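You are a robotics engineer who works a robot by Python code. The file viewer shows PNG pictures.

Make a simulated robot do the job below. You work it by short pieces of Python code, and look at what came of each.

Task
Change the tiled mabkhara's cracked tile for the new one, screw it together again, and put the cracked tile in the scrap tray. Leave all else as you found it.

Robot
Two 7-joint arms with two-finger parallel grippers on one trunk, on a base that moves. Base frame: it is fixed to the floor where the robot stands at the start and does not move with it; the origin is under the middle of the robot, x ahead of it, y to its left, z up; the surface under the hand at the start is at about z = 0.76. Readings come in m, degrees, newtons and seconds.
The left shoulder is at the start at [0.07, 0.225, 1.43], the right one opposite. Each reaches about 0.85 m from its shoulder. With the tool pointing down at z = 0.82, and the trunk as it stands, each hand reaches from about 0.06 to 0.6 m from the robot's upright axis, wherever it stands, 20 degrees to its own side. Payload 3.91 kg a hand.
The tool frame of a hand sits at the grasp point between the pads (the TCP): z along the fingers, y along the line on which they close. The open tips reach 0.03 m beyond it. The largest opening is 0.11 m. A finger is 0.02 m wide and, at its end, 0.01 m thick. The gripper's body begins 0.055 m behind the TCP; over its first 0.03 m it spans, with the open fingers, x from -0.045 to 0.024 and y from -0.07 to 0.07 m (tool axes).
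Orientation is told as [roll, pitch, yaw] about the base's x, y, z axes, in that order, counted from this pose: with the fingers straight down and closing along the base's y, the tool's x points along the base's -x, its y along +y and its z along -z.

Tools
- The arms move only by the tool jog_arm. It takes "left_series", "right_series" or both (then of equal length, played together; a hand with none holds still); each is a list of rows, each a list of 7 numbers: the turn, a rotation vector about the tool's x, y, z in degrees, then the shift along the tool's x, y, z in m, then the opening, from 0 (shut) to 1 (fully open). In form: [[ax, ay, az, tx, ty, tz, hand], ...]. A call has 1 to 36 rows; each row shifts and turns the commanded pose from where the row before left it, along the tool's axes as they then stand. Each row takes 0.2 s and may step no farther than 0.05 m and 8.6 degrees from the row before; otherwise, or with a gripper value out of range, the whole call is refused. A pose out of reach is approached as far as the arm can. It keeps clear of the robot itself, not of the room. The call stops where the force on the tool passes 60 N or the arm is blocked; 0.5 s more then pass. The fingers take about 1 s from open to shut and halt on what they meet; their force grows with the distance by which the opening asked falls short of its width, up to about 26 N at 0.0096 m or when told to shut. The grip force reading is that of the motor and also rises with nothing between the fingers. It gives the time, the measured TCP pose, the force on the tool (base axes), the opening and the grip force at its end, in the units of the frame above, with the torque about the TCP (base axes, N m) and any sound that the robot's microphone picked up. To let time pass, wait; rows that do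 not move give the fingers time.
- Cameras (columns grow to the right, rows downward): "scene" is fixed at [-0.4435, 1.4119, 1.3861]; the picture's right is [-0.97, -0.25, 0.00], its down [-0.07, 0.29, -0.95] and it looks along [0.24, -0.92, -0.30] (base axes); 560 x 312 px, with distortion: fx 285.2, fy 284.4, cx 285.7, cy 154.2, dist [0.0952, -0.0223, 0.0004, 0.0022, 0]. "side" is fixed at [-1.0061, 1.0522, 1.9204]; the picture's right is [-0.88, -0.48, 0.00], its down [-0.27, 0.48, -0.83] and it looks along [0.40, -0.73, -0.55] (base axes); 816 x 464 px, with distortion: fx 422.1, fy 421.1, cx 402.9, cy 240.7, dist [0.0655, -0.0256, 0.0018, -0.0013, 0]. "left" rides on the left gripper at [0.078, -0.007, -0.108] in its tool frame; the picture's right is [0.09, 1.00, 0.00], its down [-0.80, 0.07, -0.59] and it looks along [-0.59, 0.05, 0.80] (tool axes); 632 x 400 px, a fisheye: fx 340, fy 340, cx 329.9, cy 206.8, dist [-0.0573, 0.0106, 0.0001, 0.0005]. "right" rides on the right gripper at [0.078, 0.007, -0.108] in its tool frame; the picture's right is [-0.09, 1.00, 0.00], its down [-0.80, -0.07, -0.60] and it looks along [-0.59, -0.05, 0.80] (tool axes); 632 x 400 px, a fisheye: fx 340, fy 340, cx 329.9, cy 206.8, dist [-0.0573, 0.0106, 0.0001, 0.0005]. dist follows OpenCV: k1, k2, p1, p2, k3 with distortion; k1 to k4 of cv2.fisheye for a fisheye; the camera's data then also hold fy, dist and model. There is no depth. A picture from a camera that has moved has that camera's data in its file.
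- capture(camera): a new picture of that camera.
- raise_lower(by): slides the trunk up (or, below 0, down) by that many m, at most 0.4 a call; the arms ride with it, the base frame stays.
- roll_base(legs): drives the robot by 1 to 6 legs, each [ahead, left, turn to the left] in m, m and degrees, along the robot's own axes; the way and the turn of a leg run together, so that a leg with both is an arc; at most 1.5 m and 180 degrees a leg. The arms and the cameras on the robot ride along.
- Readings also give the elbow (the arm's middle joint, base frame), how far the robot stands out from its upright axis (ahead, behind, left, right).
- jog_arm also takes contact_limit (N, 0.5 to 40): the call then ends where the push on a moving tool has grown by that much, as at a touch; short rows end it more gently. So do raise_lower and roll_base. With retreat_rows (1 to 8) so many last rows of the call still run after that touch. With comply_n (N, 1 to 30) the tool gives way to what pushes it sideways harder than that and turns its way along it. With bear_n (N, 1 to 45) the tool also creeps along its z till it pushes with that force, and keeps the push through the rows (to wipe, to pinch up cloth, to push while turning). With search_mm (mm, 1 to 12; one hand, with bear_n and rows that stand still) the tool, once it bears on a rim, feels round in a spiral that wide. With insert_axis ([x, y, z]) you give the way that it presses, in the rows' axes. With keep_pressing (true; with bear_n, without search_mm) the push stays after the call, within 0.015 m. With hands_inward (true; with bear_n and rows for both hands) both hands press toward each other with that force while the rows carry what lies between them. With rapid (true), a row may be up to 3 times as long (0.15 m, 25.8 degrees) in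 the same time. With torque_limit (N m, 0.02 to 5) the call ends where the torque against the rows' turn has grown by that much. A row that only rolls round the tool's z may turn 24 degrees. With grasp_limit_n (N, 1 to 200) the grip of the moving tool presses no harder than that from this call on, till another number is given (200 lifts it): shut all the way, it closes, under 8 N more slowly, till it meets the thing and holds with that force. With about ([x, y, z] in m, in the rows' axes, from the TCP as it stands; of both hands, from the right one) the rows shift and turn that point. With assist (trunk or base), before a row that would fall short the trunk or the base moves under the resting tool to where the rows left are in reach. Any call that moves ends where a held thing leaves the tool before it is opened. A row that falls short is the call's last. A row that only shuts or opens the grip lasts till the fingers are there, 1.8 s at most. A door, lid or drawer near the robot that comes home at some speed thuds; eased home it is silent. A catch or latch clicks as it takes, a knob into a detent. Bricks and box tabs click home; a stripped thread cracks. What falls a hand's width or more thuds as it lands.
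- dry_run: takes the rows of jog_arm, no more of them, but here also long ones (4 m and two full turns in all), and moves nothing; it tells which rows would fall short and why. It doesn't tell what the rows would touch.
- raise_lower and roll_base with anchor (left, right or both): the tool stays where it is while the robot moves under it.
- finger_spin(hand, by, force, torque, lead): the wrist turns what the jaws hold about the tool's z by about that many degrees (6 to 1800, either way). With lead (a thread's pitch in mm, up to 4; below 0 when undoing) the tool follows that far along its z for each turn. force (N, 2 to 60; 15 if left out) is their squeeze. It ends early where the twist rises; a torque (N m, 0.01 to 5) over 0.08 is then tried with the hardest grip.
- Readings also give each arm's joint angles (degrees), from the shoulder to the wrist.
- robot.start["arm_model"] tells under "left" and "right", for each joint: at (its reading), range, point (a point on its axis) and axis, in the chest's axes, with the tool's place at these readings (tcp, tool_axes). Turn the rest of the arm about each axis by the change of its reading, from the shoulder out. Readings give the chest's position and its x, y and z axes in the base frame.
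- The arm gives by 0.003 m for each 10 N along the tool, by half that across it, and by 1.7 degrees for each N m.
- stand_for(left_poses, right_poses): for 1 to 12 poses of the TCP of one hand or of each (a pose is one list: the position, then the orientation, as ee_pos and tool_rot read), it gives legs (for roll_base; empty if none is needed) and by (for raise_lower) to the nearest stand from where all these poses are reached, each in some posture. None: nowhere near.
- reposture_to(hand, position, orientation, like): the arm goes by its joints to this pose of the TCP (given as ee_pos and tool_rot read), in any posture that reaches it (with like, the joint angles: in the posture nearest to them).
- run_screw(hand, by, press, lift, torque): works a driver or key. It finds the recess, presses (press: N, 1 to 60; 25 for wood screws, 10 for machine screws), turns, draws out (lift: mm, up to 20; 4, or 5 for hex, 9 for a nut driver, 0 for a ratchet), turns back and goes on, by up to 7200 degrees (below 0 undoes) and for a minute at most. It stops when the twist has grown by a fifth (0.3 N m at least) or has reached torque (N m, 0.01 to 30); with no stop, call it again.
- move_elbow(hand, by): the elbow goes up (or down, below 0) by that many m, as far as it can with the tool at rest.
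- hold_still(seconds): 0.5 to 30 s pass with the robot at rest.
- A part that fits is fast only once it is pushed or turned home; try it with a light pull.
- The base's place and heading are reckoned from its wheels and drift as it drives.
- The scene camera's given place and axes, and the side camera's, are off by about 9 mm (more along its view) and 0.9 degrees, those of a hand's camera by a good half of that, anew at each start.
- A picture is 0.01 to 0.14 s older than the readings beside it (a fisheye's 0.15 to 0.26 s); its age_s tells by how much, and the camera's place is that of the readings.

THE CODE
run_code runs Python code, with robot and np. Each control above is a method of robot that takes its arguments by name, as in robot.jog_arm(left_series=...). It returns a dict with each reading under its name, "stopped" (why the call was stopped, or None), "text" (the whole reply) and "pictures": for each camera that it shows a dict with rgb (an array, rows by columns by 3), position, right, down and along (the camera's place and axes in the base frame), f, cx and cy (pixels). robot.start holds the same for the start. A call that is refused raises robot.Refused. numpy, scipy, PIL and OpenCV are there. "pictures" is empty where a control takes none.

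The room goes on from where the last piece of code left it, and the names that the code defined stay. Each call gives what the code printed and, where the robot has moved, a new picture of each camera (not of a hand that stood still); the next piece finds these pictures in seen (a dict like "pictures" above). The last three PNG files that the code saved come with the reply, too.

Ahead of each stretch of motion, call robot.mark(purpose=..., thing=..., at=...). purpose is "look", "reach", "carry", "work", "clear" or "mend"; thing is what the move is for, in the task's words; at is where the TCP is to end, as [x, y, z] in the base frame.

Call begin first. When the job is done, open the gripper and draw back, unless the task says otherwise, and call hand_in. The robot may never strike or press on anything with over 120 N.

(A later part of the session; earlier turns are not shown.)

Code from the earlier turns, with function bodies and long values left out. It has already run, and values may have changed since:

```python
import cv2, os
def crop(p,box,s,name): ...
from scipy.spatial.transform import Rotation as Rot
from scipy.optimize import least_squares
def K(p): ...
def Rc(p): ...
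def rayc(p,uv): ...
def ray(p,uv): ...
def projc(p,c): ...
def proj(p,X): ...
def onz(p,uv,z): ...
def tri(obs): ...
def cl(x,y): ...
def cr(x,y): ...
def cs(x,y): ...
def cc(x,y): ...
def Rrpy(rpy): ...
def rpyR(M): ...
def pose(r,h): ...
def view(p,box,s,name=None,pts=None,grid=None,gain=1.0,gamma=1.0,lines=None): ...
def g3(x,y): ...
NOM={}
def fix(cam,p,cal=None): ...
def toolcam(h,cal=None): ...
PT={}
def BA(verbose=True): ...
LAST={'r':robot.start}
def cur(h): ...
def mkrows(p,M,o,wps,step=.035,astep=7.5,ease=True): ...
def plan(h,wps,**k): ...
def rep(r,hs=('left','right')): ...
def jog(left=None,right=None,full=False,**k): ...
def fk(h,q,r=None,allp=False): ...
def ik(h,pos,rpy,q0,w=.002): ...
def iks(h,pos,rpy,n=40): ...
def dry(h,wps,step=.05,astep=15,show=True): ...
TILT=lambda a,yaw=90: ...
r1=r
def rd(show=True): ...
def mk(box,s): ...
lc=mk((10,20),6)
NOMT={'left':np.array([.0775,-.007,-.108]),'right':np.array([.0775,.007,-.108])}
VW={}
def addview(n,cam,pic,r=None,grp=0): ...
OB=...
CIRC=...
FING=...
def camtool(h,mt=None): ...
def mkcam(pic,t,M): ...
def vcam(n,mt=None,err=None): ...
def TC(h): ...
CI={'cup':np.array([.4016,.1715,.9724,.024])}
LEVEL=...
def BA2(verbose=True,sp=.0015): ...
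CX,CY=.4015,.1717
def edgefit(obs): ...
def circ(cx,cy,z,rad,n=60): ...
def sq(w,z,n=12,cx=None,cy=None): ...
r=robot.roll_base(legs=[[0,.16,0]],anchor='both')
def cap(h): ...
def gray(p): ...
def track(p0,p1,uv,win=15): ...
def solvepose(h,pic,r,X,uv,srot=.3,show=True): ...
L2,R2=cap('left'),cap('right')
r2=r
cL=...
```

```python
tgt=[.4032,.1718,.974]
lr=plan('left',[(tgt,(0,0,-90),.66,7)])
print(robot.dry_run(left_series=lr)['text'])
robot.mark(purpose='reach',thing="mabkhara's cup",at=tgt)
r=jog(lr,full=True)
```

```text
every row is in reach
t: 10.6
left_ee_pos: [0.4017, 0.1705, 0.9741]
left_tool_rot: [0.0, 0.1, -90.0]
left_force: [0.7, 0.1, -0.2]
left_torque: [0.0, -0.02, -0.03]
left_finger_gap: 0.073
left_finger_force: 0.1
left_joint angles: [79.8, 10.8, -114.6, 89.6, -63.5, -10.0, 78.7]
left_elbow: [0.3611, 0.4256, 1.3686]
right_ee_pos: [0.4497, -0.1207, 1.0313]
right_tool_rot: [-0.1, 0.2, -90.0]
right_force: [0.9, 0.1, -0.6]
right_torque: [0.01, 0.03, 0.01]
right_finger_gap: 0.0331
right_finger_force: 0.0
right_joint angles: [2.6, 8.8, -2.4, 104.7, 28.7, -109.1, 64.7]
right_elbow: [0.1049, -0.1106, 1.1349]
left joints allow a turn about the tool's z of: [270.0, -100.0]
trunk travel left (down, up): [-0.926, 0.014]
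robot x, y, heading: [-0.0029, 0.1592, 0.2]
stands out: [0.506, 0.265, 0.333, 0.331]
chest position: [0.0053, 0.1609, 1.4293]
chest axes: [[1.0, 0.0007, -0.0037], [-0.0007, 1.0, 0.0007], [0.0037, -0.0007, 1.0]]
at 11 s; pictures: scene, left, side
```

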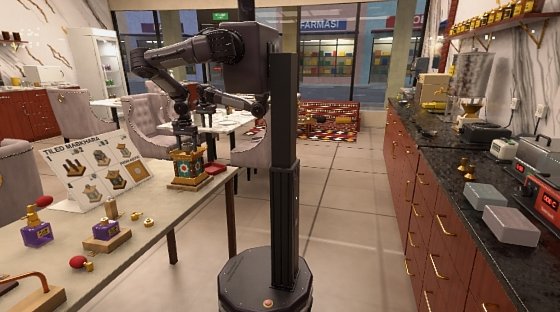

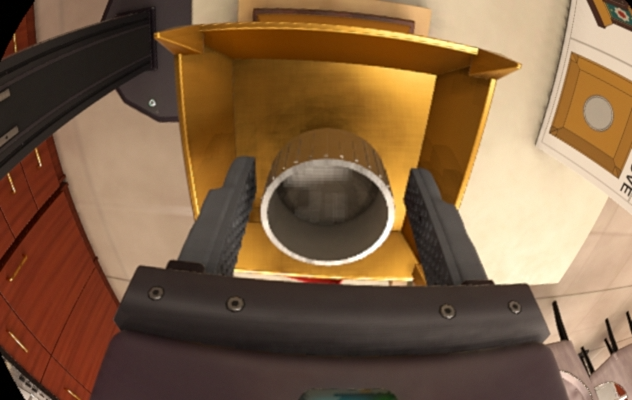

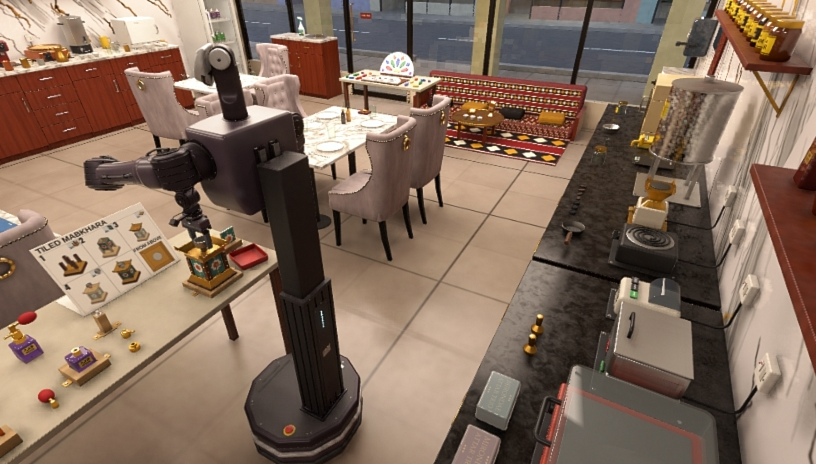

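```python
from scipy.ndimage import map_coordinates
L3=seen['left']; r3=r
def rimfit(pic,h,x0,rad=.0275,name=None,fixr=True):
    tc=mkcam(pic,*camtool(h)); g=pic['rgb'][:,:,2].astype(float)
    x=np.array(x0,float)
    for it in range(3):
        D=[]
        for a in np.linspace(0,2*np.pi,72,endpoint=False):
            rs=np.linspace(rad-.003,rad+.004,57)
            uv=proj(tc,np.c_[x[0]+rs*np.cos(a),x[1]+rs*np.sin(a),np.full(57,x[2])])
            pr=map_coordinates(g,[uv[:,1],uv[:,0]],order=1); d=np.gradient(cv2.GaussianBlur(pr[None],(0,0),2)[0])
            i=d.argmin()
            if d[i]<-2.5: D.append(uv[i])
        D=np.array(D); Rr=np.array([ray(tc,u)[1] for u in D]); o=tc['position']
        def f(x):
            X=o+Rr*((x[2]-o[2])/Rr[:,2])[:,None]; return (np.hypot(*(X[:,:2]-x[:2]).T)-rad)/.0003
        s=least_squares(f,x,loss='cauchy',x_scale=.001); x=s.x
    print('rim in tool mm',(x*1000).round(2),len(D),'rms',np.median(abs(s.fun))*.3)
    if name: 
        c=proj(tc,x)[0].astype(int); view(pic,(c[0]-110,max(0,c[1]-100),c[0]+110,c[1]+80),5,name,pts=D,lines=[proj(tc,circ(*x,rad))])
    return x
xL2=rimfit(L2,'left',[0,0,.066]); p,M=pose(r2,'left'); print(p+M@xL2)
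xL3=rimfit(L3,'left',[0,0,0],name='a.png'); p,M=pose(r3,'left'); print(p+M@xL3)
```

```text
rim in tool mm [-1.    0.63 67.55] 72 rms 0.11970011616413424
[0.404  0.1713 0.9728]
rim in tool mm [-1.31 -1.97  0.92] 72 rms 0.021303078691954292
[0.3997 0.1692 0.9732]
at 11 s; pictures: a.png
```

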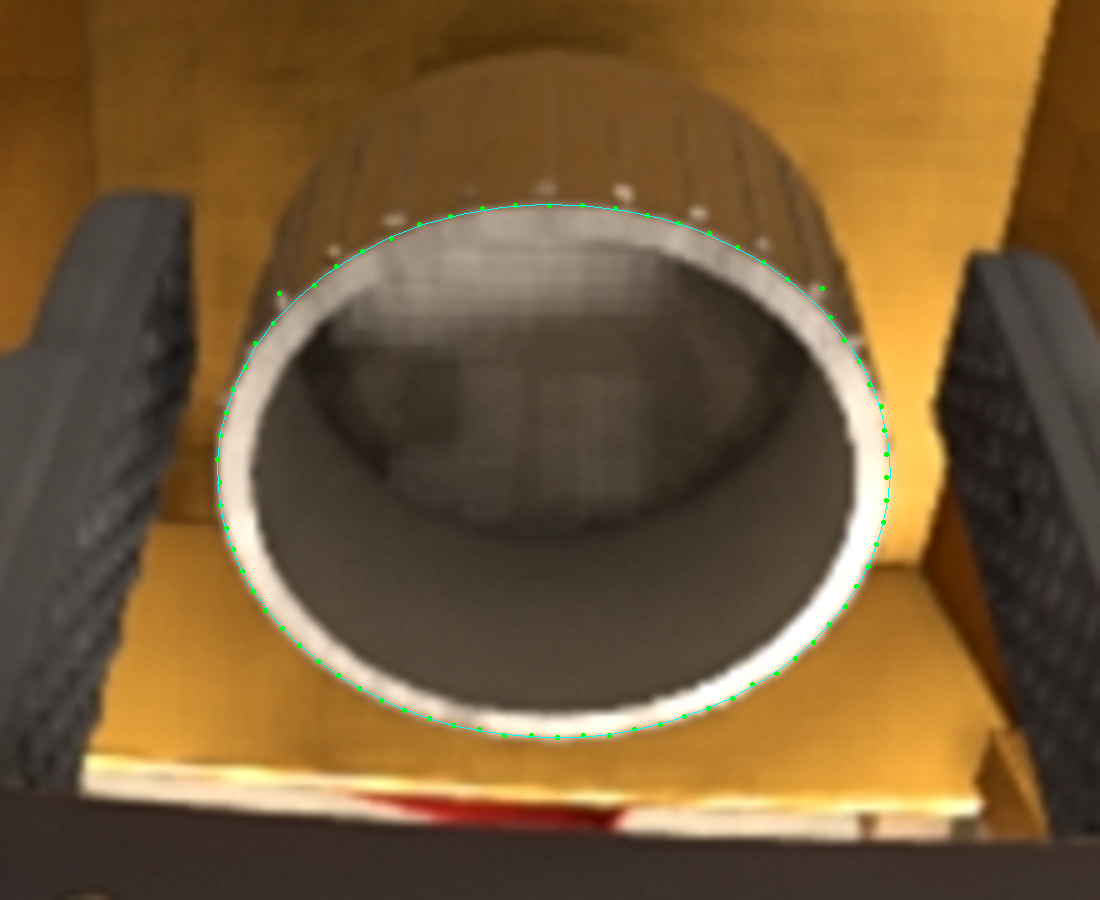

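```python
p,M=pose(r3,'left'); print('cam-given',(L3['position']-p-M@NOMT['left'])*1000, np.degrees(Rot.from_matrix(Rc(L3)@NOM['left'][1].T@M.T).as_rotvec()), 'fk',(fk('left',r3['left_joint angles'],r3)[0]-p)*1000)
for rr_ in (robot.start,r1,r2):
    p,M=pose(rr_,'left'); print('fk',(fk('left',rr_['left_joint angles'],rr_)[0]-p)*1000)
view(L3,(140,0,340,130),7,'a.png',grid=20,gamma=.8)
view(L3,(360,0,560,130),7,'b.png',grid=20,gamma=.8)
```

```text
cam-given [-0.1    -0.4114  0.4649] [0.0855 0.0716 0.1436] fk [-3.1139  0.0027  1.1109]
fk [-1.8342 -1.5391  3.2484]
fk [-1.8325 -1.9217  1.2515]
fk [-2.4295 -2.053   2.3687]
at 11 s; pictures: a.png, b.png
```

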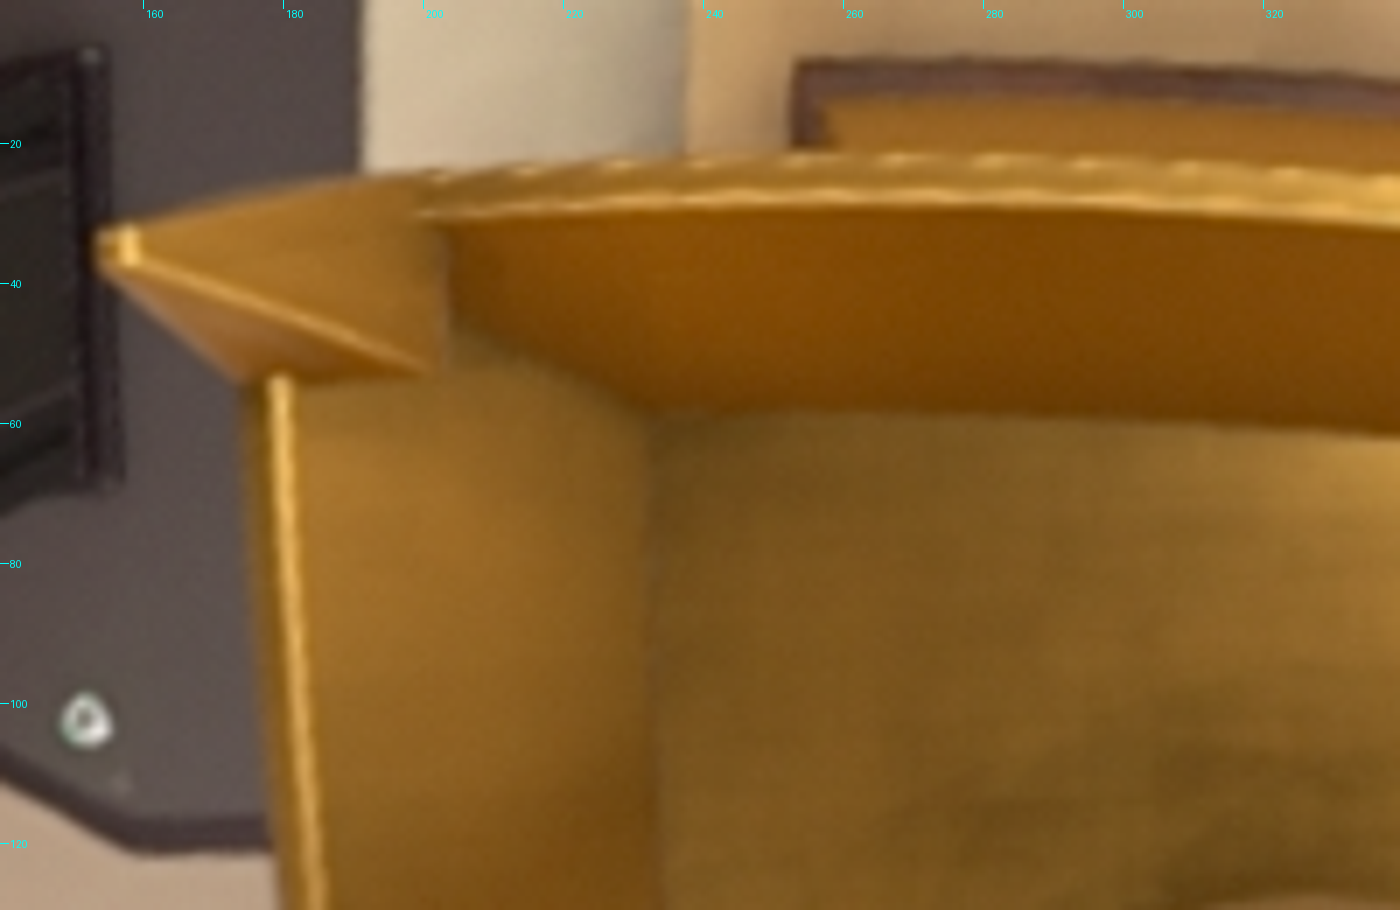

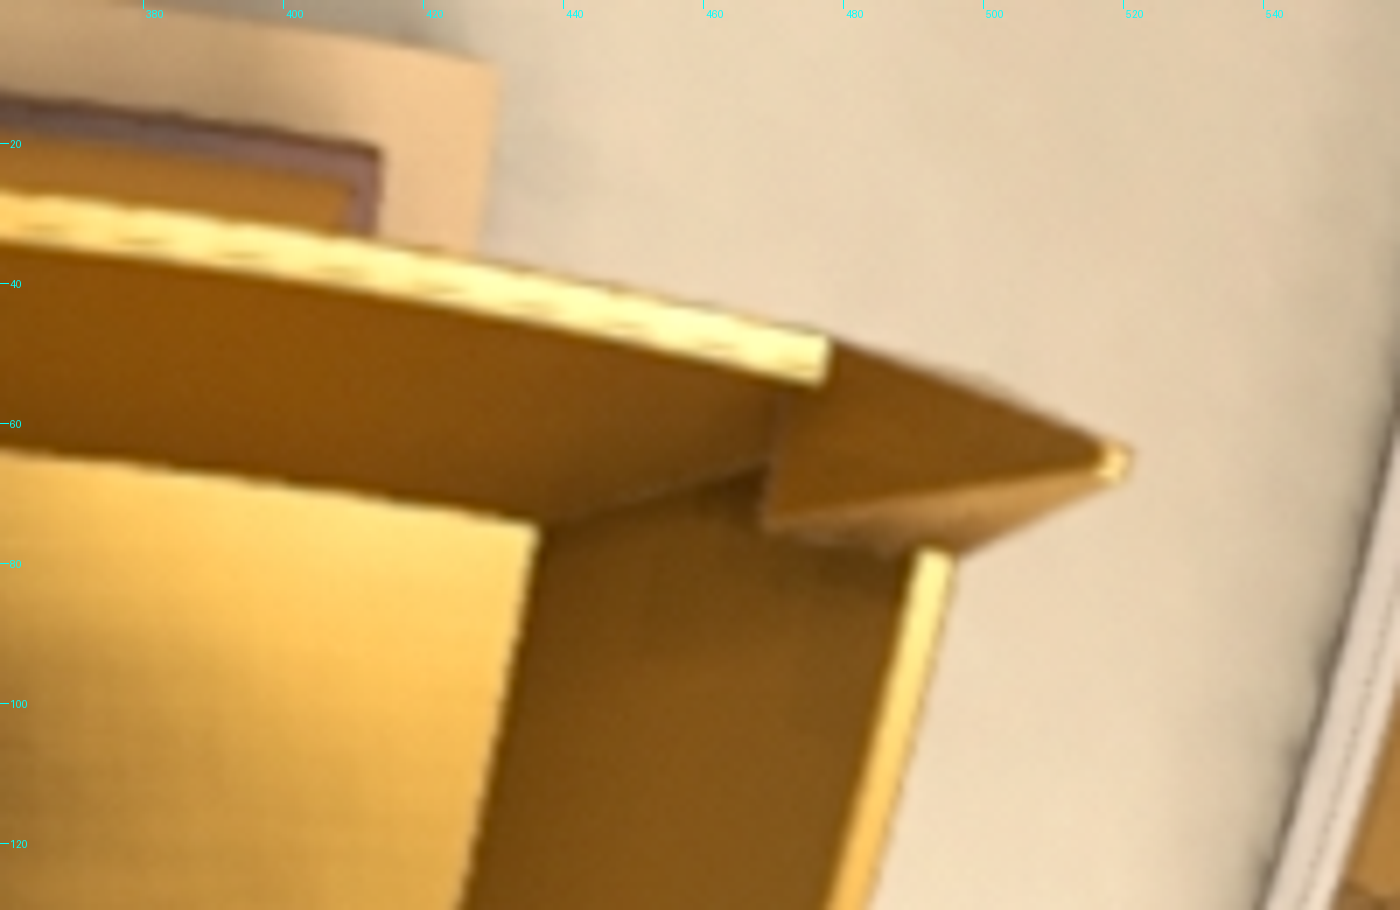

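```python
ta=mk((140,0),7); tb=mk((360,0),7)
addview('L3','left',L3,r3,grp=1)
OB['sp_mp']={'L3':ta(112,247),'L0':lc(640,403)}
OB['sp_pp']['L3']=tb(1118,462)
OB['fl_mp']['L3']=ta(648,414); OB['fl_pp']['L3']=tb(541,525); OB['b_pp']['L3']=tb(500,66)
c0=proj(mkcam(L3,*camtool('left')),xL3)[0].astype(int); tcx=mk((c0[0]-110,c0[1]-100),5)
OB['fl_pm']['L3']=tcx(918,567)
OB['tabfar']['L3']=(560.5,283.5)
LEVEL[0].append('sp_mp')
CIRC['cup']['L3']=list(proj(mkcam(L3,*camtool('left')),circ(*xL3,.0275,9)[:-1]))
FING.append(('left',.073,[tcx(190,196),tcx(198,365),tcx(973,255),tcx(934,408)]))
del OB['tabfar']['L3']
BA2()
xL3=rimfit(L3,'left',xL3,rad=CI['cup'][3])
```

```text
left 0.1103 [[-0.2, -0.1], [-0.1, -0.1], [0.0, -0.4], [0.6, 0.4]]
left 0.079 [[0.1, -0.1], [0.1, 0.9], [0.2, -0.1], [-0.1, 1.0]]
left 0.073 [[0.3, 0.2], [0.2, -0.7], [-0.9, -0.9], [-0.6, 0.0]]
right 0.11 [[-0.4, -0.1], [-0.2, -0.1], [-0.0, 0.2], [-0.0, -0.9]]
right 0.0331 [[1.4, 0.3], [-0.8, 0.5]]
sp_pm [0.4731 0.0998 0.9605] {'L0': [0.1, 0.1], 'R0': [-0.0, -0.4], 'L1': [0.2, 0.4], 'S': [0.1, -0.2]}
sp_pp [0.4725 0.2428 0.9606] {'L0': [0.0, 1.0], 'R0': [-0.1, -0.0], 'L1': [0.0, -0.9], 'S': [-0.1, -0.2], 'C': [-0.1, 0.5], 'L3': [-0.0, 0.3]}
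sp_mm [0.3298 0.0999 0.9606] {'L0': [0.0, -0.3], 'L1': [-0.0, 0.2], 'S': [-0.7, 1.4], 'C': [0.2, 0.3]}
fl_mm [0.3505 0.1211 0.9182] {'L0': [-0.4, 0.1], 'L1': [0.1, -0.1]}
fl_mp [0.3504 0.2223 0.9184] {'L0': [-0.4, -0.3], 'L1': [-0.0, -0.2], 'L3': [0.3, -0.1]}
fl_pp [0.4522 0.2226 0.9183] {'R0': [-0.0, 0.2], 'L1': [0.0, 0.3], 'L3': [-0.3, -0.1]}
fl_pm [0.4521 0.1204 0.9183] {'R0': [0.1, -0.2], 'L1': [-0.2, 0.4], 'L3': [0.0, -0.3]}
tile_m [ 0.5279 -0.0799  0.8626] {'L0': [0.3, -0.1], 'R0': [-0.3, 0.1], 'R1': [-0.0, -0.1]}
tile_p [ 0.5287 -0.0068  0.8625] {'R0': [0.2, 0.3], 'L1': [-0.3, -0.2]}
tile_bp [ 0.5275 -0.0063  0.7901] {'R0': [0.0, 0.1], 'L1': [-0.1, -0.1]}
tile_bm [ 0.5274 -0.081   0.7891] {'R0': [-0.0, -0.0], 'R1': [0.0, -0.0]}
st_scr [ 0.5318 -0.1055  0.7605] {'R0': [-0.0, -0.2], 'R1': [0.1, 0.0]}
st_a [ 0.5068 -0.0927  0.7876] {'R0': [-0.1, -0.0], 'R1': [0.0, -0.1]}
st_tab [ 0.5196 -0.1153  0.7575] {'R0': [0.3, -0.1], 'R1': [0.0, 0.3]}
scr_p [0.401  0.2682 0.7605] {'L0': [0.4, -0.2], 'L1': [0.0, 0.2], 'S': [0.3, -0.5], 'C': [0.1, -0.4]}
tab_pp [0.4126 0.278  0.7576] {'L0': [0.0, -0.3], 'L1': [0.1, 0.2]}
tab_mp [0.3904 0.278  0.7575] {'L0': [-0.1, 0.3], 'L1': [-0.0, -0.2]}
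b_mp [0.3162 0.2559 0.777 ] {'L0': [-0.2, 0.1], 'S': [-0.1, 0.9], 'C': [0.0, 0.2]}
b_mm [0.3169 0.0854 0.7769] {'L0': [-0.2, -0.1], 'L1': [0.2, -0.1], 'S': [0.2, -0.3], 'C': [0.1, -0.1]}
b_pp [0.4858 0.2562 0.7768] {'L0': [0.2, 0.2], 'S': [0.0, -0.3], 'C': [-0.3, -0.3], 'L3': [-0.2, 0.1]}
tab [ 0.2633 -0.1276  0.7553] {'L0': [-0.1, -0.1], 'L1': [0.1, 0.1], 'R1': [-0.0, -0.1], 'S': [0.4, 0.2], 'C': [-0.0, -0.2]}
tabfar [ 0.864  -0.1257  0.7552] {'R1': [-0.1, -0.0], 'S': [-0.1, -0.3]}
sp_mp [0.33   0.2427 0.9605] {'L0': [0.3, 0.3], 'L3': [-0.1, 0.1]}
cup L1 [-0.2 -0.2  0.1  0.4  0.2  0.2]
cup R0 [-0.1 -0.1 -0.2 -0.3]
cup L0 [0.3 0.4 0.3 0.6]
cup L3 [-0.2 -0.2 -0.2 -0.2 -0.1 -0.1 -0.1 -0.2]
[ 0.0239  0.0442 -0.063   0.0239  0.0243 -0.063 ] [0.0092 0.0299] {'cup': array([0.4015, 0.1713, 0.9743, 0.0274])}
left [-0.6 -6.4 -3.2] [-0.1  -0.13  0.48]
right [-0.5  1.7  1.4] [ 0.13 -0.31 -0.11]
side [ 0.   3.7 -1.4] [0.02 0.31 0.39]
scene [-0.4  3.3  0.8] [-0.63 -0.04 -0.17]
L0 [-0.4 -1.   0.6] [ 0.06  0.09 -0.1 ] cam-given [ 0.6 -0.8  2.3]
R0 [-0.8 -0.5 -0.2] [ 0.08  0.01 -0.02] cam-given [0.1 0.3 2. ]
L1 [ 0.2  0.7 -0.5] [-0.06 -0.04  0.1 ] cam-given [ 0.1  0.3 -1.6]
R1 [ 1.   0.6 -0.1] [ 0.01 -0.07 -0.02] cam-given [ 0.4 -0.5  1.8]
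L3 [1.8 1.4 0.4] [-0.01  0.1   0.1 ] cam-given [-0.1 -0.4  0.5]
rim in tool mm [-1.05 -2.03  0.75] 72 rms 0.08792306068312015
at 11 s; pictures: none, as the robot has not moved
```

```python
p,M=cur('left'); tgt=p+M@np.array([-.00105,-.002,0])
robot.mark(purpose='reach',thing="mabkhara's cup",at=list(tgt))
r=jog([[0,0,0,-.00105,-.002,0,.58]])
L4=cap('left'); x=rimfit(L4,'left',[0,0,0],rad=.0274)
if np.hypot(*x[:2])<.0012:
    robot.mark(purpose='work',thing="mabkhara's cup",at=list(tgt))
    r=robot.finger_spin(hand='left',by=-360,force=20,torque=1.0,lead=-1.5); LAST['r']=r; print(r['text'])
```

```text
t 11.4 stopped None
left [0.3977, 0.1712, 0.9739] [-0.1, 0.2, -90.0] F [-0.1, -0.5, -1.0] T [0.0, 0.01, 0.02] gap 0.0641 0.0 q [79.7, 10.8, -114.6, 89.9, -63.6, -10.2, 79.0]
rim in tool mm [-0.35  1.44  0.8 ] 72 rms 0.008327104500230331
at 11 s; pictures: scene, left, side
```

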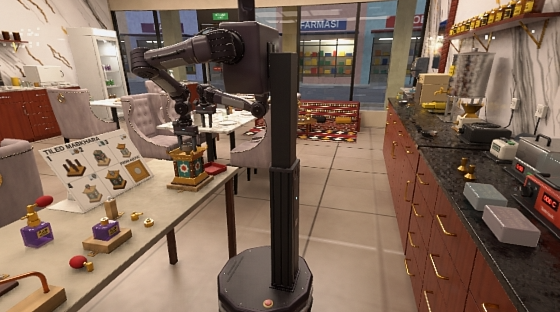

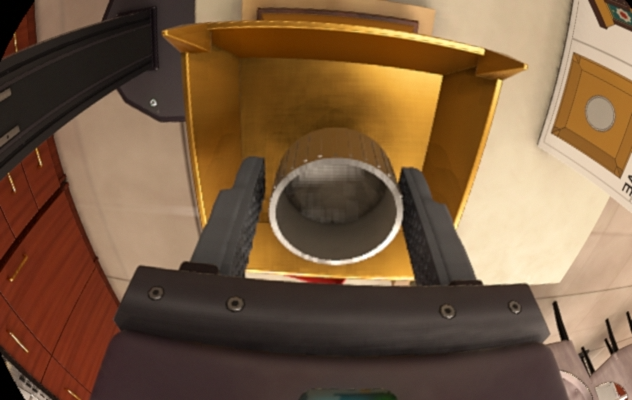

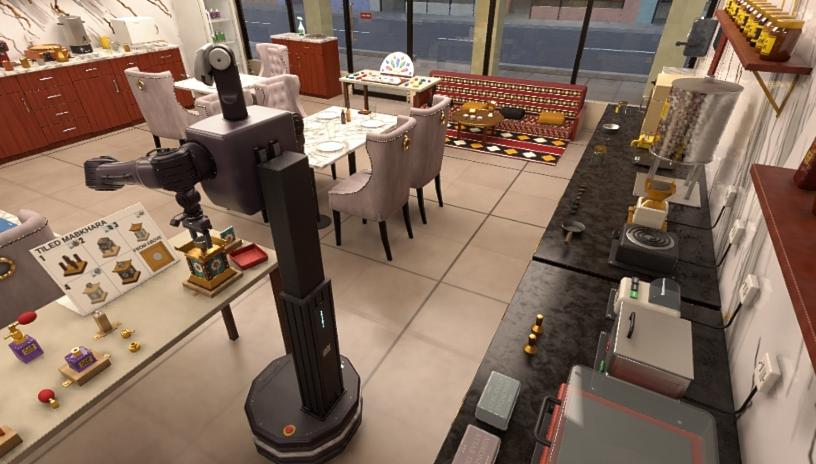

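```python
robot.mark(purpose='work',thing="mabkhara's cup",at=[.399,.1705,.975])
r=robot.finger_spin(hand='left',by=-360,force=20,torque=1.0,lead=-1.5); LAST['r']=r; print(r['text'])
L5=cap('left'); x=rimfit(L5,'left',[0,0,0],rad=.0274); p,M=cur('left'); print(p+M@x)
```

```text
t: 41.6
left_ee_pos: [0.4, 0.1715, 0.9766]
left_tool_rot: [-0.4, 0.4, -89.8]
left_force: [1.5, 0.4, -0.6]
left_mean force: [-0.06, 0.34, -0.2]
left_torque: [-0.02, 0.03, 0.01]
left_finger_gap: 0.0684
left_finger_force: 0.0
left_joint angles: [67.1, 14.9, -97.4, 87.2, -75.7, -21.3, 71.2]
left_elbow: [0.3398, 0.4429, 1.3109]
right_ee_pos: [0.4497, -0.1207, 1.0313]
right_tool_rot: [-0.1, 0.2, -90.0]
right_force: [0.0, -0.2, 0.6]
right_mean force: [-0.02, 0.15, 0.14]
right_torque: [0.0, -0.01, 0.01]
right_finger_gap: 0.0331
right_finger_force: 0.0
right_joint angles: [2.6, 8.8, -2.4, 104.7, 28.7, -109.1, 64.7]
right_elbow: [0.1049, -0.1106, 1.1349]
trunk travel left (down, up): [-0.925, 0.015]
robot x, y, heading: [-0.0029, 0.1592, 0.2]
stands out: [0.506, 0.265, 0.348, 0.331]
chest position: [0.0052, 0.1609, 1.4292]
chest axes: [[1.0, 0.0007, -0.0037], [-0.0007, 1.0, 0.0007], [0.0037, -0.0007, 1.0]]
fingers rolled: -360.0
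strokes: 3
rim in tool mm [-2.37  0.29  1.9 ] 72 rms 0.12377600992253929
[0.4003 0.1691 0.9747]
at 42 s; pictures: scene, left, side
```

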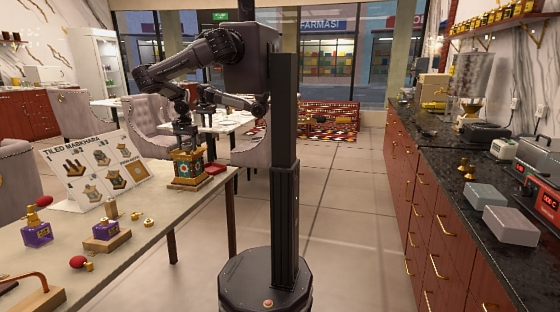

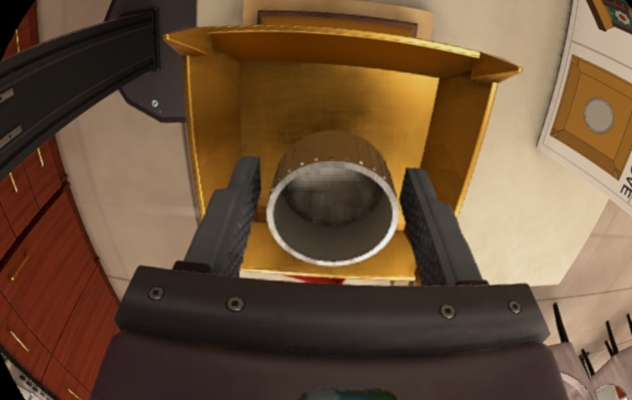

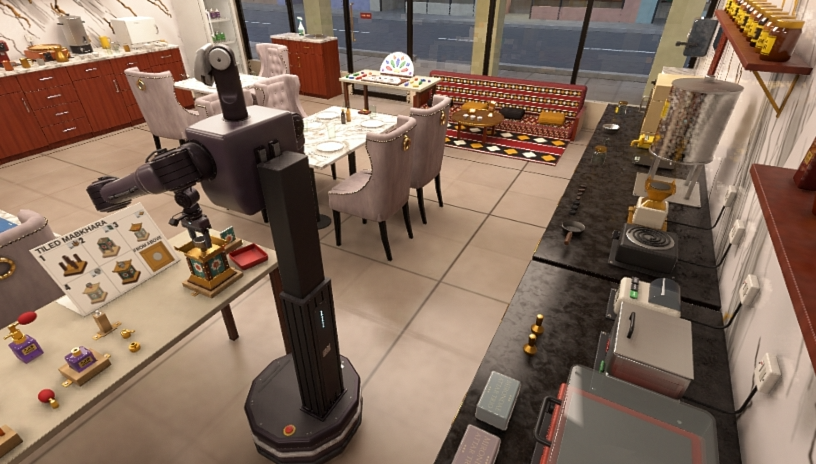

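```python
r5=r
def locate(pic,r,ref='L3',h='left',show=True,ns=None):
    ns=ns or [n for n in OB if ref in OB[n]]; uv=track(VW[ref]['pic'],pic,[OB[n][ref] for n in ns],win=19)
    e,c=solvepose(h,pic,r,[PT[n] for n in ns],uv,show=show)
    p,M=pose(r,h); return p+e[:3],Rot.from_rotvec(e[3:]).as_matrix()@M
for pic,rr_ in((L3,r3),(L4,r3),(L5,r5)):
    p,M=locate(pic,rr_); x=rimfit(pic,'left',[0,0,0],rad=.0274); print('tool',p,rpyR(M),'cup',p+M@x)
```

```text
left true-reading mm [1.8 1.3 0.3] deg [0.04 0.12 0.08] res [0.1, 0.1, 0.3, -0.1, -0.2, -0.1, 0.1, -0.1, -0.1, 0.2, -0.2, 0.0]
rim in tool mm [-0.99 -2.04  0.68] 72 rms 0.08756479950666059
tool [0.4035 0.1718 0.9744] [ -0.1227   0.1424 -89.9189] cup [0.4015 0.1708 0.9737]
left true-reading mm [-1.2  0.6  0.2] deg [0.08 0.1  0.22] res [0.1, 0.3, 0.2, 0.2, -0.7, 0.0, 3.2, -5.8, -0.0, 0.3, -0.5, -0.3]
rim in tool mm [-0.35  1.44  0.8 ] 72 rms 0.008327104500230331
tool [0.4005 0.1711 0.9743] [ -0.0955   0.1838 -89.7764] cup [0.4019 0.1707 0.9735]
left true-reading mm [1.9 1.8 0.3] deg [-0.    0.63 -0.06] res [-0.0, 0.0, 1.2, 0.4, 0.1, -0.0, -0.1, 0.0, -0.4, -0.2, -0.3, -0.3]
rim in tool mm [-2.37  0.29  1.9 ] 72 rms 0.12377600992253929
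tool [0.4019 0.1733 0.9769] [ -1.0343   0.3982 -89.8691] cup [0.4021 0.1709 0.975 ]
at 42 s; pictures: none, as the robot has not moved
```

```python
robot.mark(purpose='work',thing="mabkhara's cup",at=[.400,.170,.985])
p,M=cur('left'); rv=M.T@np.array([.6,-.3,0])
r=jog([[*rv,-.0015,0,0,.6]])
r=robot.finger_spin(hand='left',by=-1800,force=15,torque=0.6,lead=-1.5); LAST['r']=r; print(r['text'])
```

```text
t 42.6 stopped None
left [0.4019, 0.1686, 0.9763] [-0.1, 1.1, -89.8] F [-0.2, -0.3, -0.2] T [0.02, 0.0, -0.02] gap 0.0657 0.1 q [68.7, 13.6, -99.4, 86.8, -75.2, -20.3, 72.7]
t: 114.0
left_ee_pos: [0.4007, 0.172, 0.9824]
left_tool_rot: [0.3, 0.4, -9.7]
left_force: [0.0, -0.3, -0.4]
left_mean force: [0.05, 0.11, -0.25]
left_torque: [-0.01, -0.01, -0.04]
left_finger_gap: 0.0682
left_finger_force: 0.1
left_joint angles: [58.2, 15.5, -84.7, 85.8, -83.9, -30.1, 147.6]
left_elbow: [0.3222, 0.4444, 1.2755]
right_ee_pos: [0.4497, -0.1207, 1.0313]
right_tool_rot: [-0.1, 0.2, -90.0]
right_force: [-0.3, 1.1, -0.4]
right_mean force: [-0.03, 0.08, 0.18]
right_torque: [0.0, -0.01, -0.03]
right_finger_gap: 0.0331
right_finger_force: 0.1
right_joint angles: [2.6, 8.8, -2.4, 104.6, 28.7, -109.0, 64.7]
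right_elbow: [0.104, -0.111, 1.1367]
trunk travel left (down, up): [-0.926, 0.014]
robot x, y, heading: [-0.0029, 0.1592, 0.2]
stands out: [0.506, 0.265, 0.35, 0.331]
chest position: [0.0045, 0.1586, 1.4302]
chest axes: [[1.0, 0.0007, -0.0036], [-0.0007, 1.0, 0.0007], [0.0036, -0.0007, 1.0]]
fingers rolled: -980.0
strokes: 6
at 114 s; pictures: scene, left, side
```

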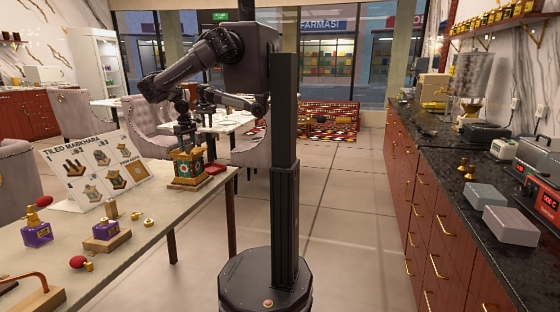

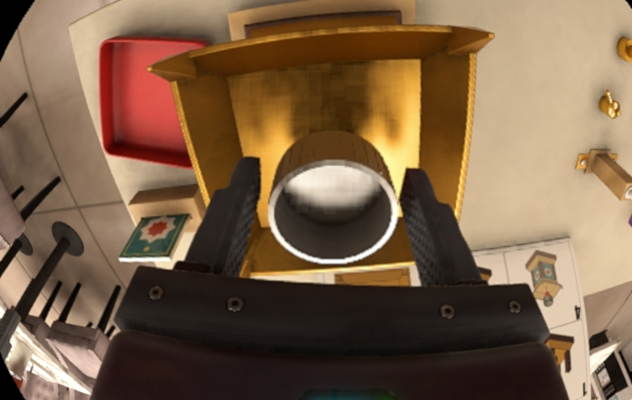

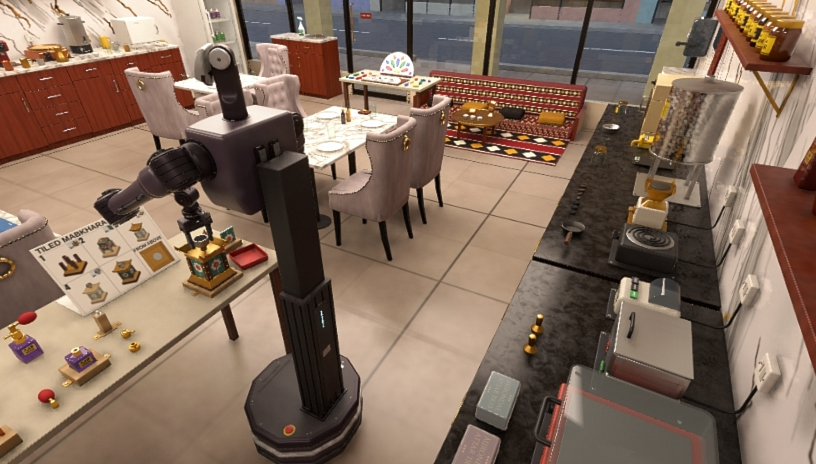

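```python
L6=seen['left']; r6=r; print(r['stopped'])
def predcam(h,pic,r,e=np.zeros(6)):
    p,M=pose(r,h); t,N=camtool(h); M2=Rot.from_rotvec(e[3:]).as_matrix()@M; return mkcam(pic,p+e[:3]+M2@t,M2@N)
def edgepose(h,pic,r,segs,e0=np.zeros(6),srot=.5,win=(5,3,2),name=None,box=(120,0,520,290),show=True,sp=.01):
    """segs: list of (A,B) 3D segments; fit tool pose error by strongest colour edges near them"""
    img=cv2.GaussianBlur(pic['rgb'].astype(float),(0,0),.7); e=np.array(e0,float)
    for w in win:
        c=predcam(h,pic,r,e); X=[];U=[];Nn=[]
        for A,B in segs:
            A,B=np.array(A,float),np.array(B,float); n=max(3,int(np.linalg.norm(B-A)/.004))
            for t in np.linspace(0,1,n):
                x=A+(B-A)*t; u=proj(c,x)[0]; d=proj(c,x+(B-A)*.001)[0]-u; d/=np.linalg.norm(d); nn=np.array([-d[1],d[0]])
                if not(w<u[0]<631-w and w<u[1]<399-w): continue
                s=np.arange(-w,w+.01,.2); uv=u+s[:,None]*nn
                pr=np.array([np.mean([map_coordinates(img[:,:,k],[uv[:,1]+j*d[1],uv[:,0]+j*d[0]],order=3,prefilter=False) for j in(-1,0,1)],0) for k in range(3)])
                g=np.linalg.norm(np.gradient(pr,axis=1),axis=0); i=g.argmax()
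                if g[i]>1.0 and 0<i<len(s)-1: X.append(x);U.append(uv[i]);Nn.append(nn)
        X,U,Nn=map(np.array,(X,U,Nn))
        f=lambda e:np.r_[((proj(predcam(h,pic,r,e),X)-U)*Nn).sum(1)/.7,e[:3]/sp,e[3:]/np.radians(srot)]
        o=least_squares(f,e,loss='cauchy',x_scale=.001); e=o.x
    c=predcam(h,pic,r,e)
    if show: print(h,'true-reading mm',(e[:3]*1000).round(1),'deg',np.degrees(e[3:]).round(2),'n',len(X),'med',np.median(abs(o.fun[:-6]))*.7)
    if name: view(pic,box,3,name,pts=U,lines=[proj(c,np.linspace(A,B,12)) for A,B in segs])
    p,M=pose(r,h); return p+e[:3],Rot.from_rotvec(e[3:]).as_matrix()@M,e
CX,CY=.4013,.1715
def sqsegs(w,z,m=.8):
    return [((CX-w*m,CY+s*w,z),(CX+w*m,CY+s*w,z)) for s in(-1,1)]+[((CX+s*w,CY-w*m,z),(CX+s*w,CY+w*m,z)) for s in(-1,1)]
p,M,e=edgepose('left',L6,r6,sqsegs(.0509,.9183,.9)+sqsegs(.072,.9418),name='a.png')
x=rimfit(L6,'left',[0,0,0.002],rad=.0274); print('tool',p,rpyR(M),'cup',p+M@x)
```

```text
None
left true-reading mm [-3.3 -0.4 -0. ] deg [ 0.05 -1.78  0.12] n 148 med 0.3852541051885678
rim in tool mm [-3.05  0.4   3.76] 72 rms 0.12937558619800088
tool [0.3974 0.1716 0.9824] [ 0.6493 -1.3509 -9.5854] cup [0.4005 0.1715 0.9787]
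at 114 s; pictures: a.png
```

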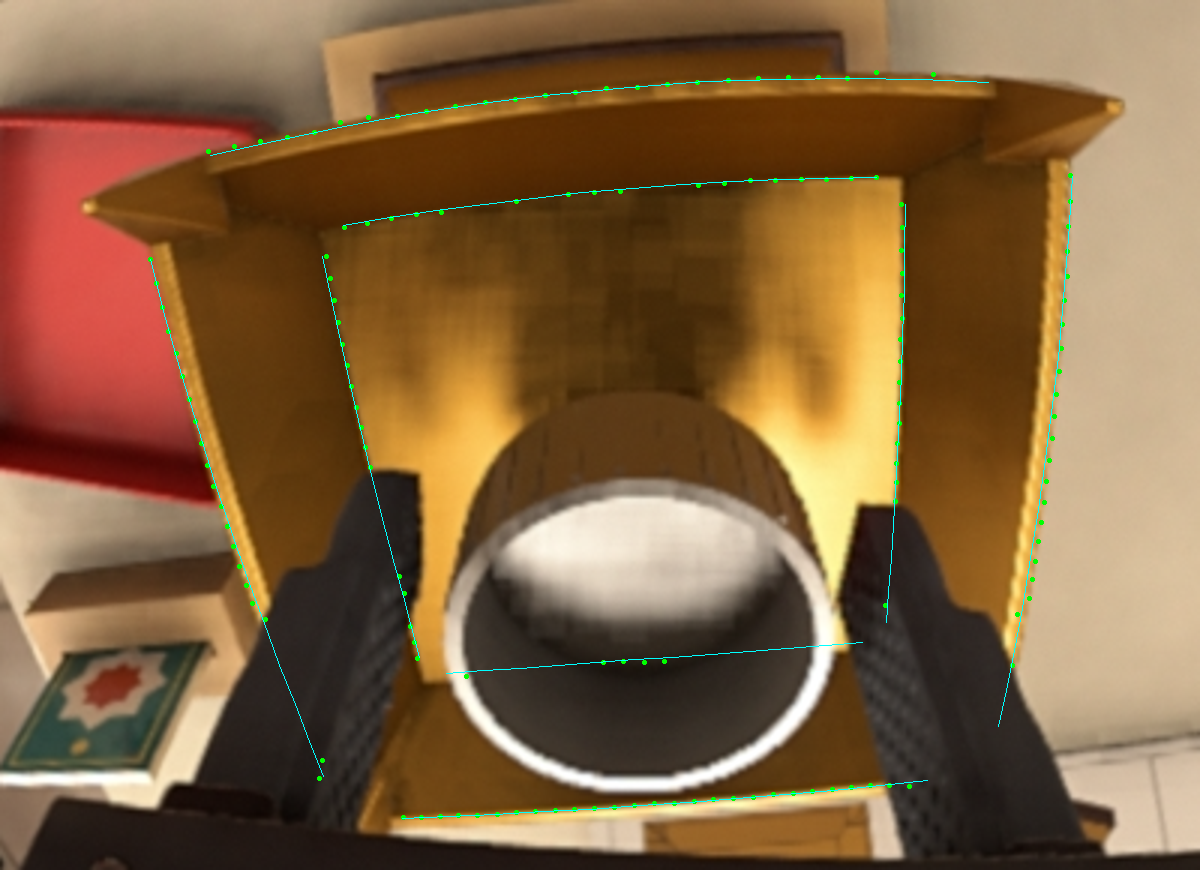

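```python
view(L6,(90,0,290,130),7,'a.png',grid=20,gamma=.8)
view(L6,(90,150,290,280),7,'b.png',grid=20,gamma=.8)
view(L6,(360,0,560,130),7,'c.png',grid=20,gamma=.8)
```

```text
at 114 s; pictures: a.png, b.png, c.png
```

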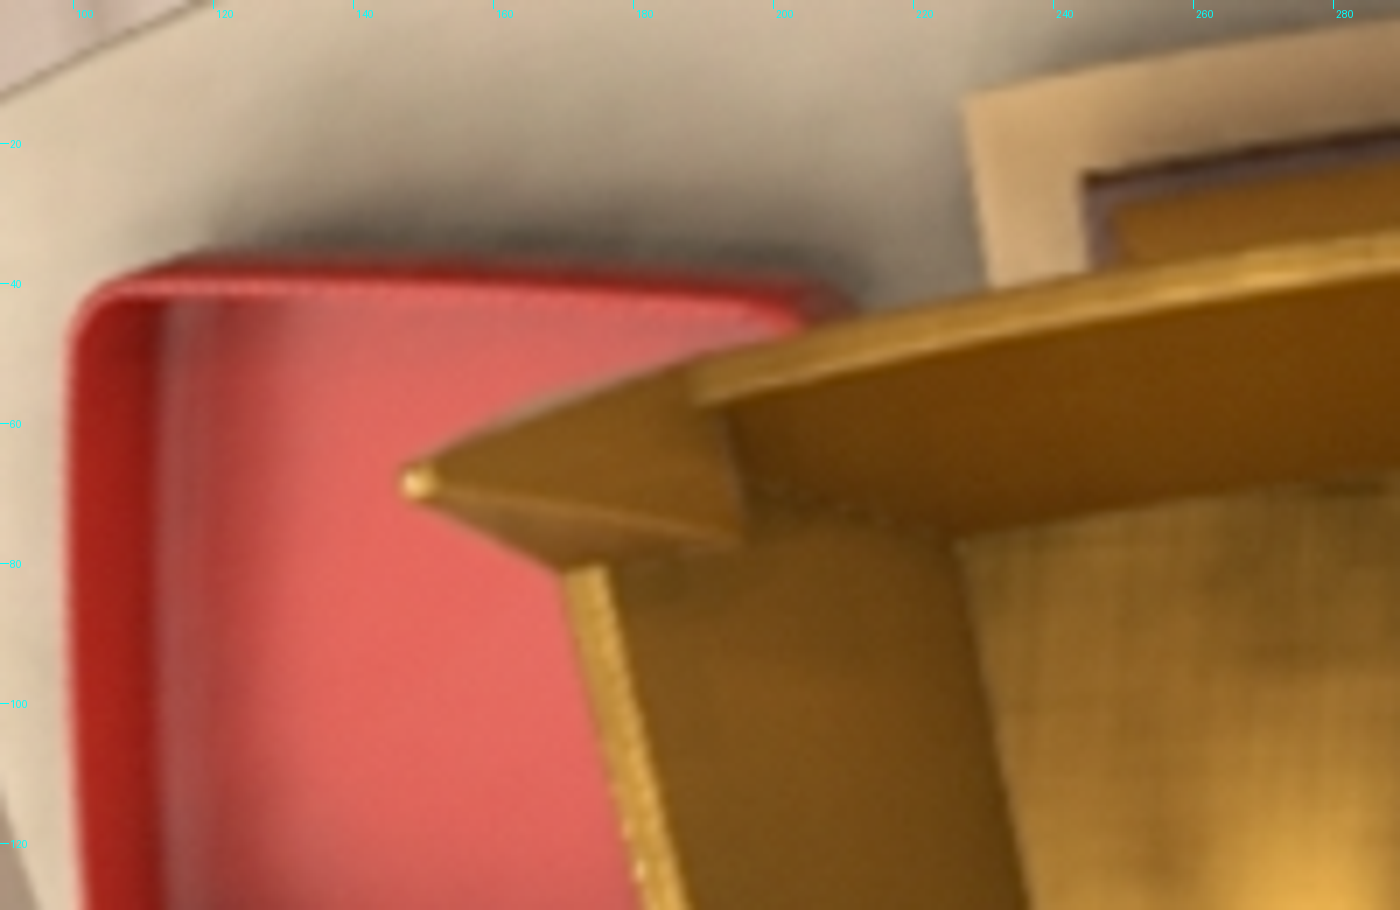

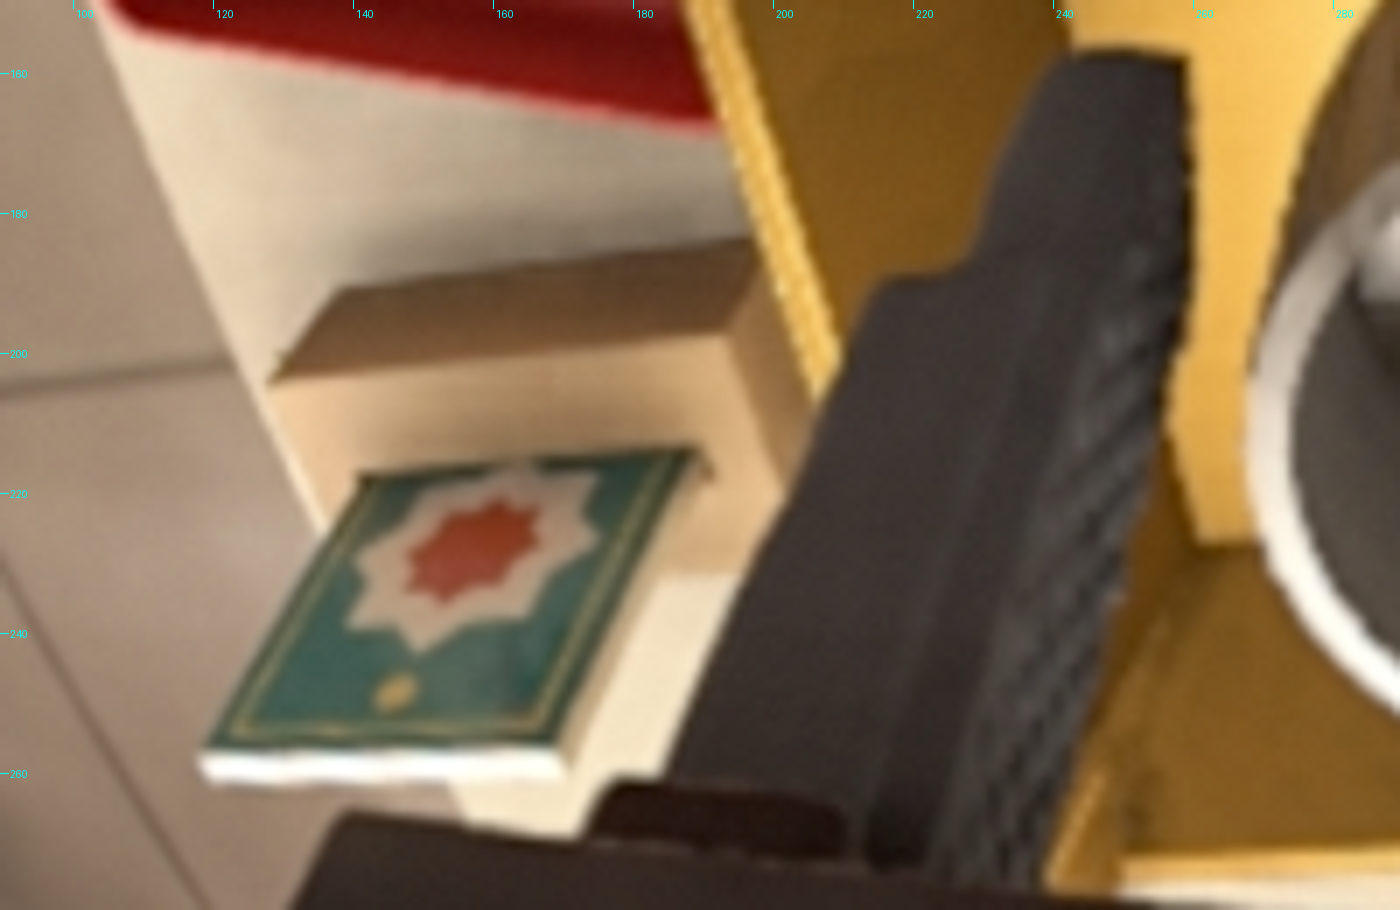

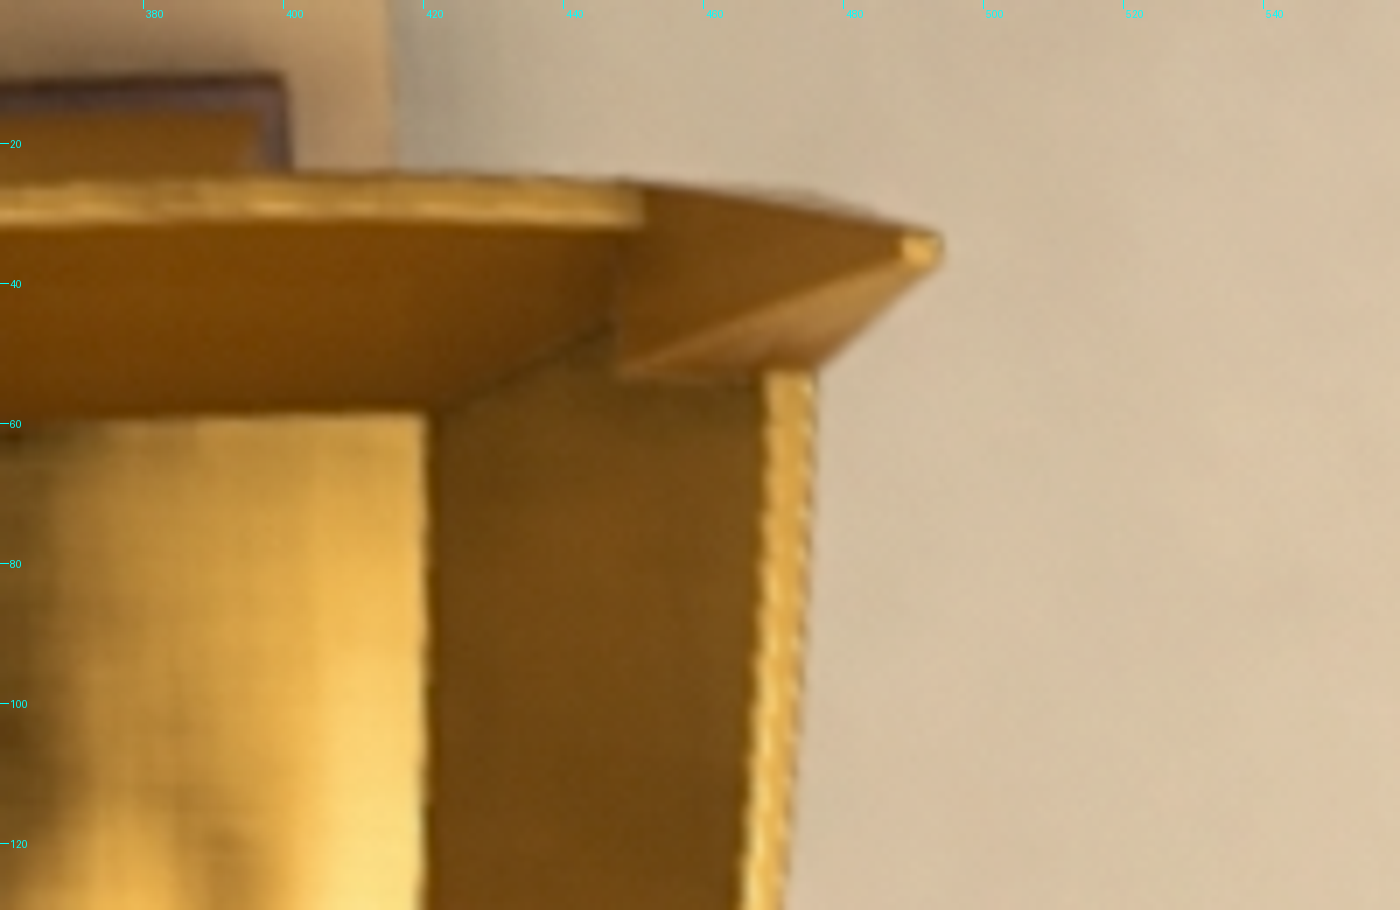

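```python
a_=mk((90,0),7); b_=mk((90,150),7); c_=mk((360,0),7)
o6={'b_mm':a_(963,100),'st_a':b_(270,382),'tile_bm':b_(359,474),'tile_bp':b_(700,448),'tile_m':b_(196,752),'tile_p':b_(560,745),'tab':(72.5,23.5)}
o6c={'sp_mm':a_(415,482),'sp_mp':c_(922,248),'fl_mm':a_(955,543),'fl_mp':c_(428,411),'fl_pm':b_(1200,545)}
del o6['tab']
for o in (o6,o6c,{**o6,**o6c}):
    e,c=solvepose('left',L6,r6,[PT[n] for n in o],np.array(list(o.values())))
p,M=pose(r6,'left'); print('cam-given',(L6['position']-p-M@NOMT['left'])*1000, np.degrees(Rot.from_matrix(Rc(L6)@NOM['left'][1].T@M.T).as_rotvec()))
```

```text
left true-reading mm [-1.7 -0.8  0.9] deg [0.14 0.17 0.08] res [-0.0, -0.1, 0.4, -0.1, -0.1, -0.2, -0.3, -0.1, 0.6, -0.0, -0.2, 0.6]
left true-reading mm [-1.9 -0.6  0.4] deg [ 0.17  0.14 -0.1 ] res [-0.9, -0.1, 0.2, -0.1, 1.1, 0.0, -0.8, 0.6, 0.2, -0.4]
left true-reading mm [-2.  -0.5  0.5] deg [ 0.08  0.05 -0.01] res [-0.4, -0.0, 0.5, 0.0, 0.1, -0.1, -0.2, -0.1, 0.8, 0.1, -0.1, 0.7, -0.9, -0.4, 0.3, 0.2, 1.1, -0.2, -0.7, 0.7, 0.0, -0.8]
cam-given [-0.3781  0.1266  0.4997] [0.0254 0.145  0.1406]
at 114 s; pictures: none, as the robot has not moved
```

```python
robot.mark(purpose='work',thing="mabkhara's cup",at=[.400,.171,.99])
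r=robot.move_elbow(hand='left',by=.10); LAST['r']=r; rep(r,['left'])
x=rimfit(cap('left'),'left',[-.003,0,0.004],rad=.0274)
if abs(x[1])<.002 and abs(x[0]+.002)<.0025:
    r=robot.finger_spin(hand='left',by=-1800,force=15,torque=0.6,lead=-1.4); LAST['r']=r; print(r['text'])
```

```text
t 115.4 stopped None
left [0.399, 0.1712, 0.9828] [0.3, 0.4, -9.6] F [0.6, 0.0, 0.1] T [0.01, 0.02, -0.03] gap 0.0682 0.1 q [81.7, 10.5, -115.7, 90.7, -63.2, -8.4, 160.4]
rim in tool mm [-2.41  0.96  3.12] 72 rms 0.12562691107314944
t: 145.3
left_ee_pos: [0.4011, 0.1722, 0.9892]
left_tool_rot: [0.0, 0.3, -9.5]
left_force: [0.0, 0.6, -1.5]
left_torque: [-0.02, 0.02, -0.02]
left_finger_gap: 0.0532
left_finger_force: 15.4
left_joint angles: [68.3, 15.4, -97.2, 88.6, -76.3, -20.4, 152.3]
left_elbow: [0.3409, 0.4439, 1.3222]
right_ee_pos: [0.4497, -0.1207, 1.0313]
right_tool_rot: [-0.1, 0.2, -90.0]
right_force: [-0.7, 0.8, -0.3]
right_torque: [0.02, 0.01, 0.0]
right_finger_gap: 0.0331
right_finger_force: 0.1
right_joint angles: [2.5, 8.7, -2.3, 104.4, 28.7, -108.7, 64.6]
right_elbow: [0.1015, -0.1111, 1.1381]
trunk travel left (down, up): [-0.926, 0.014]
robot x, y, heading: [-0.0029, 0.1592, 0.2]
stands out: [0.506, 0.265, 0.35, 0.331]
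chest position: [0.0058, 0.1574, 1.4314]
chest axes: [[1.0, 0.0007, -0.0038], [-0.0007, 1.0, 0.0007], [0.0038, -0.0007, 1.0]]
fingers rolled: -360.0
strokes: 3
stopped: it has come off its thread and is still held
at 145 s; pictures: scene, left, side
```

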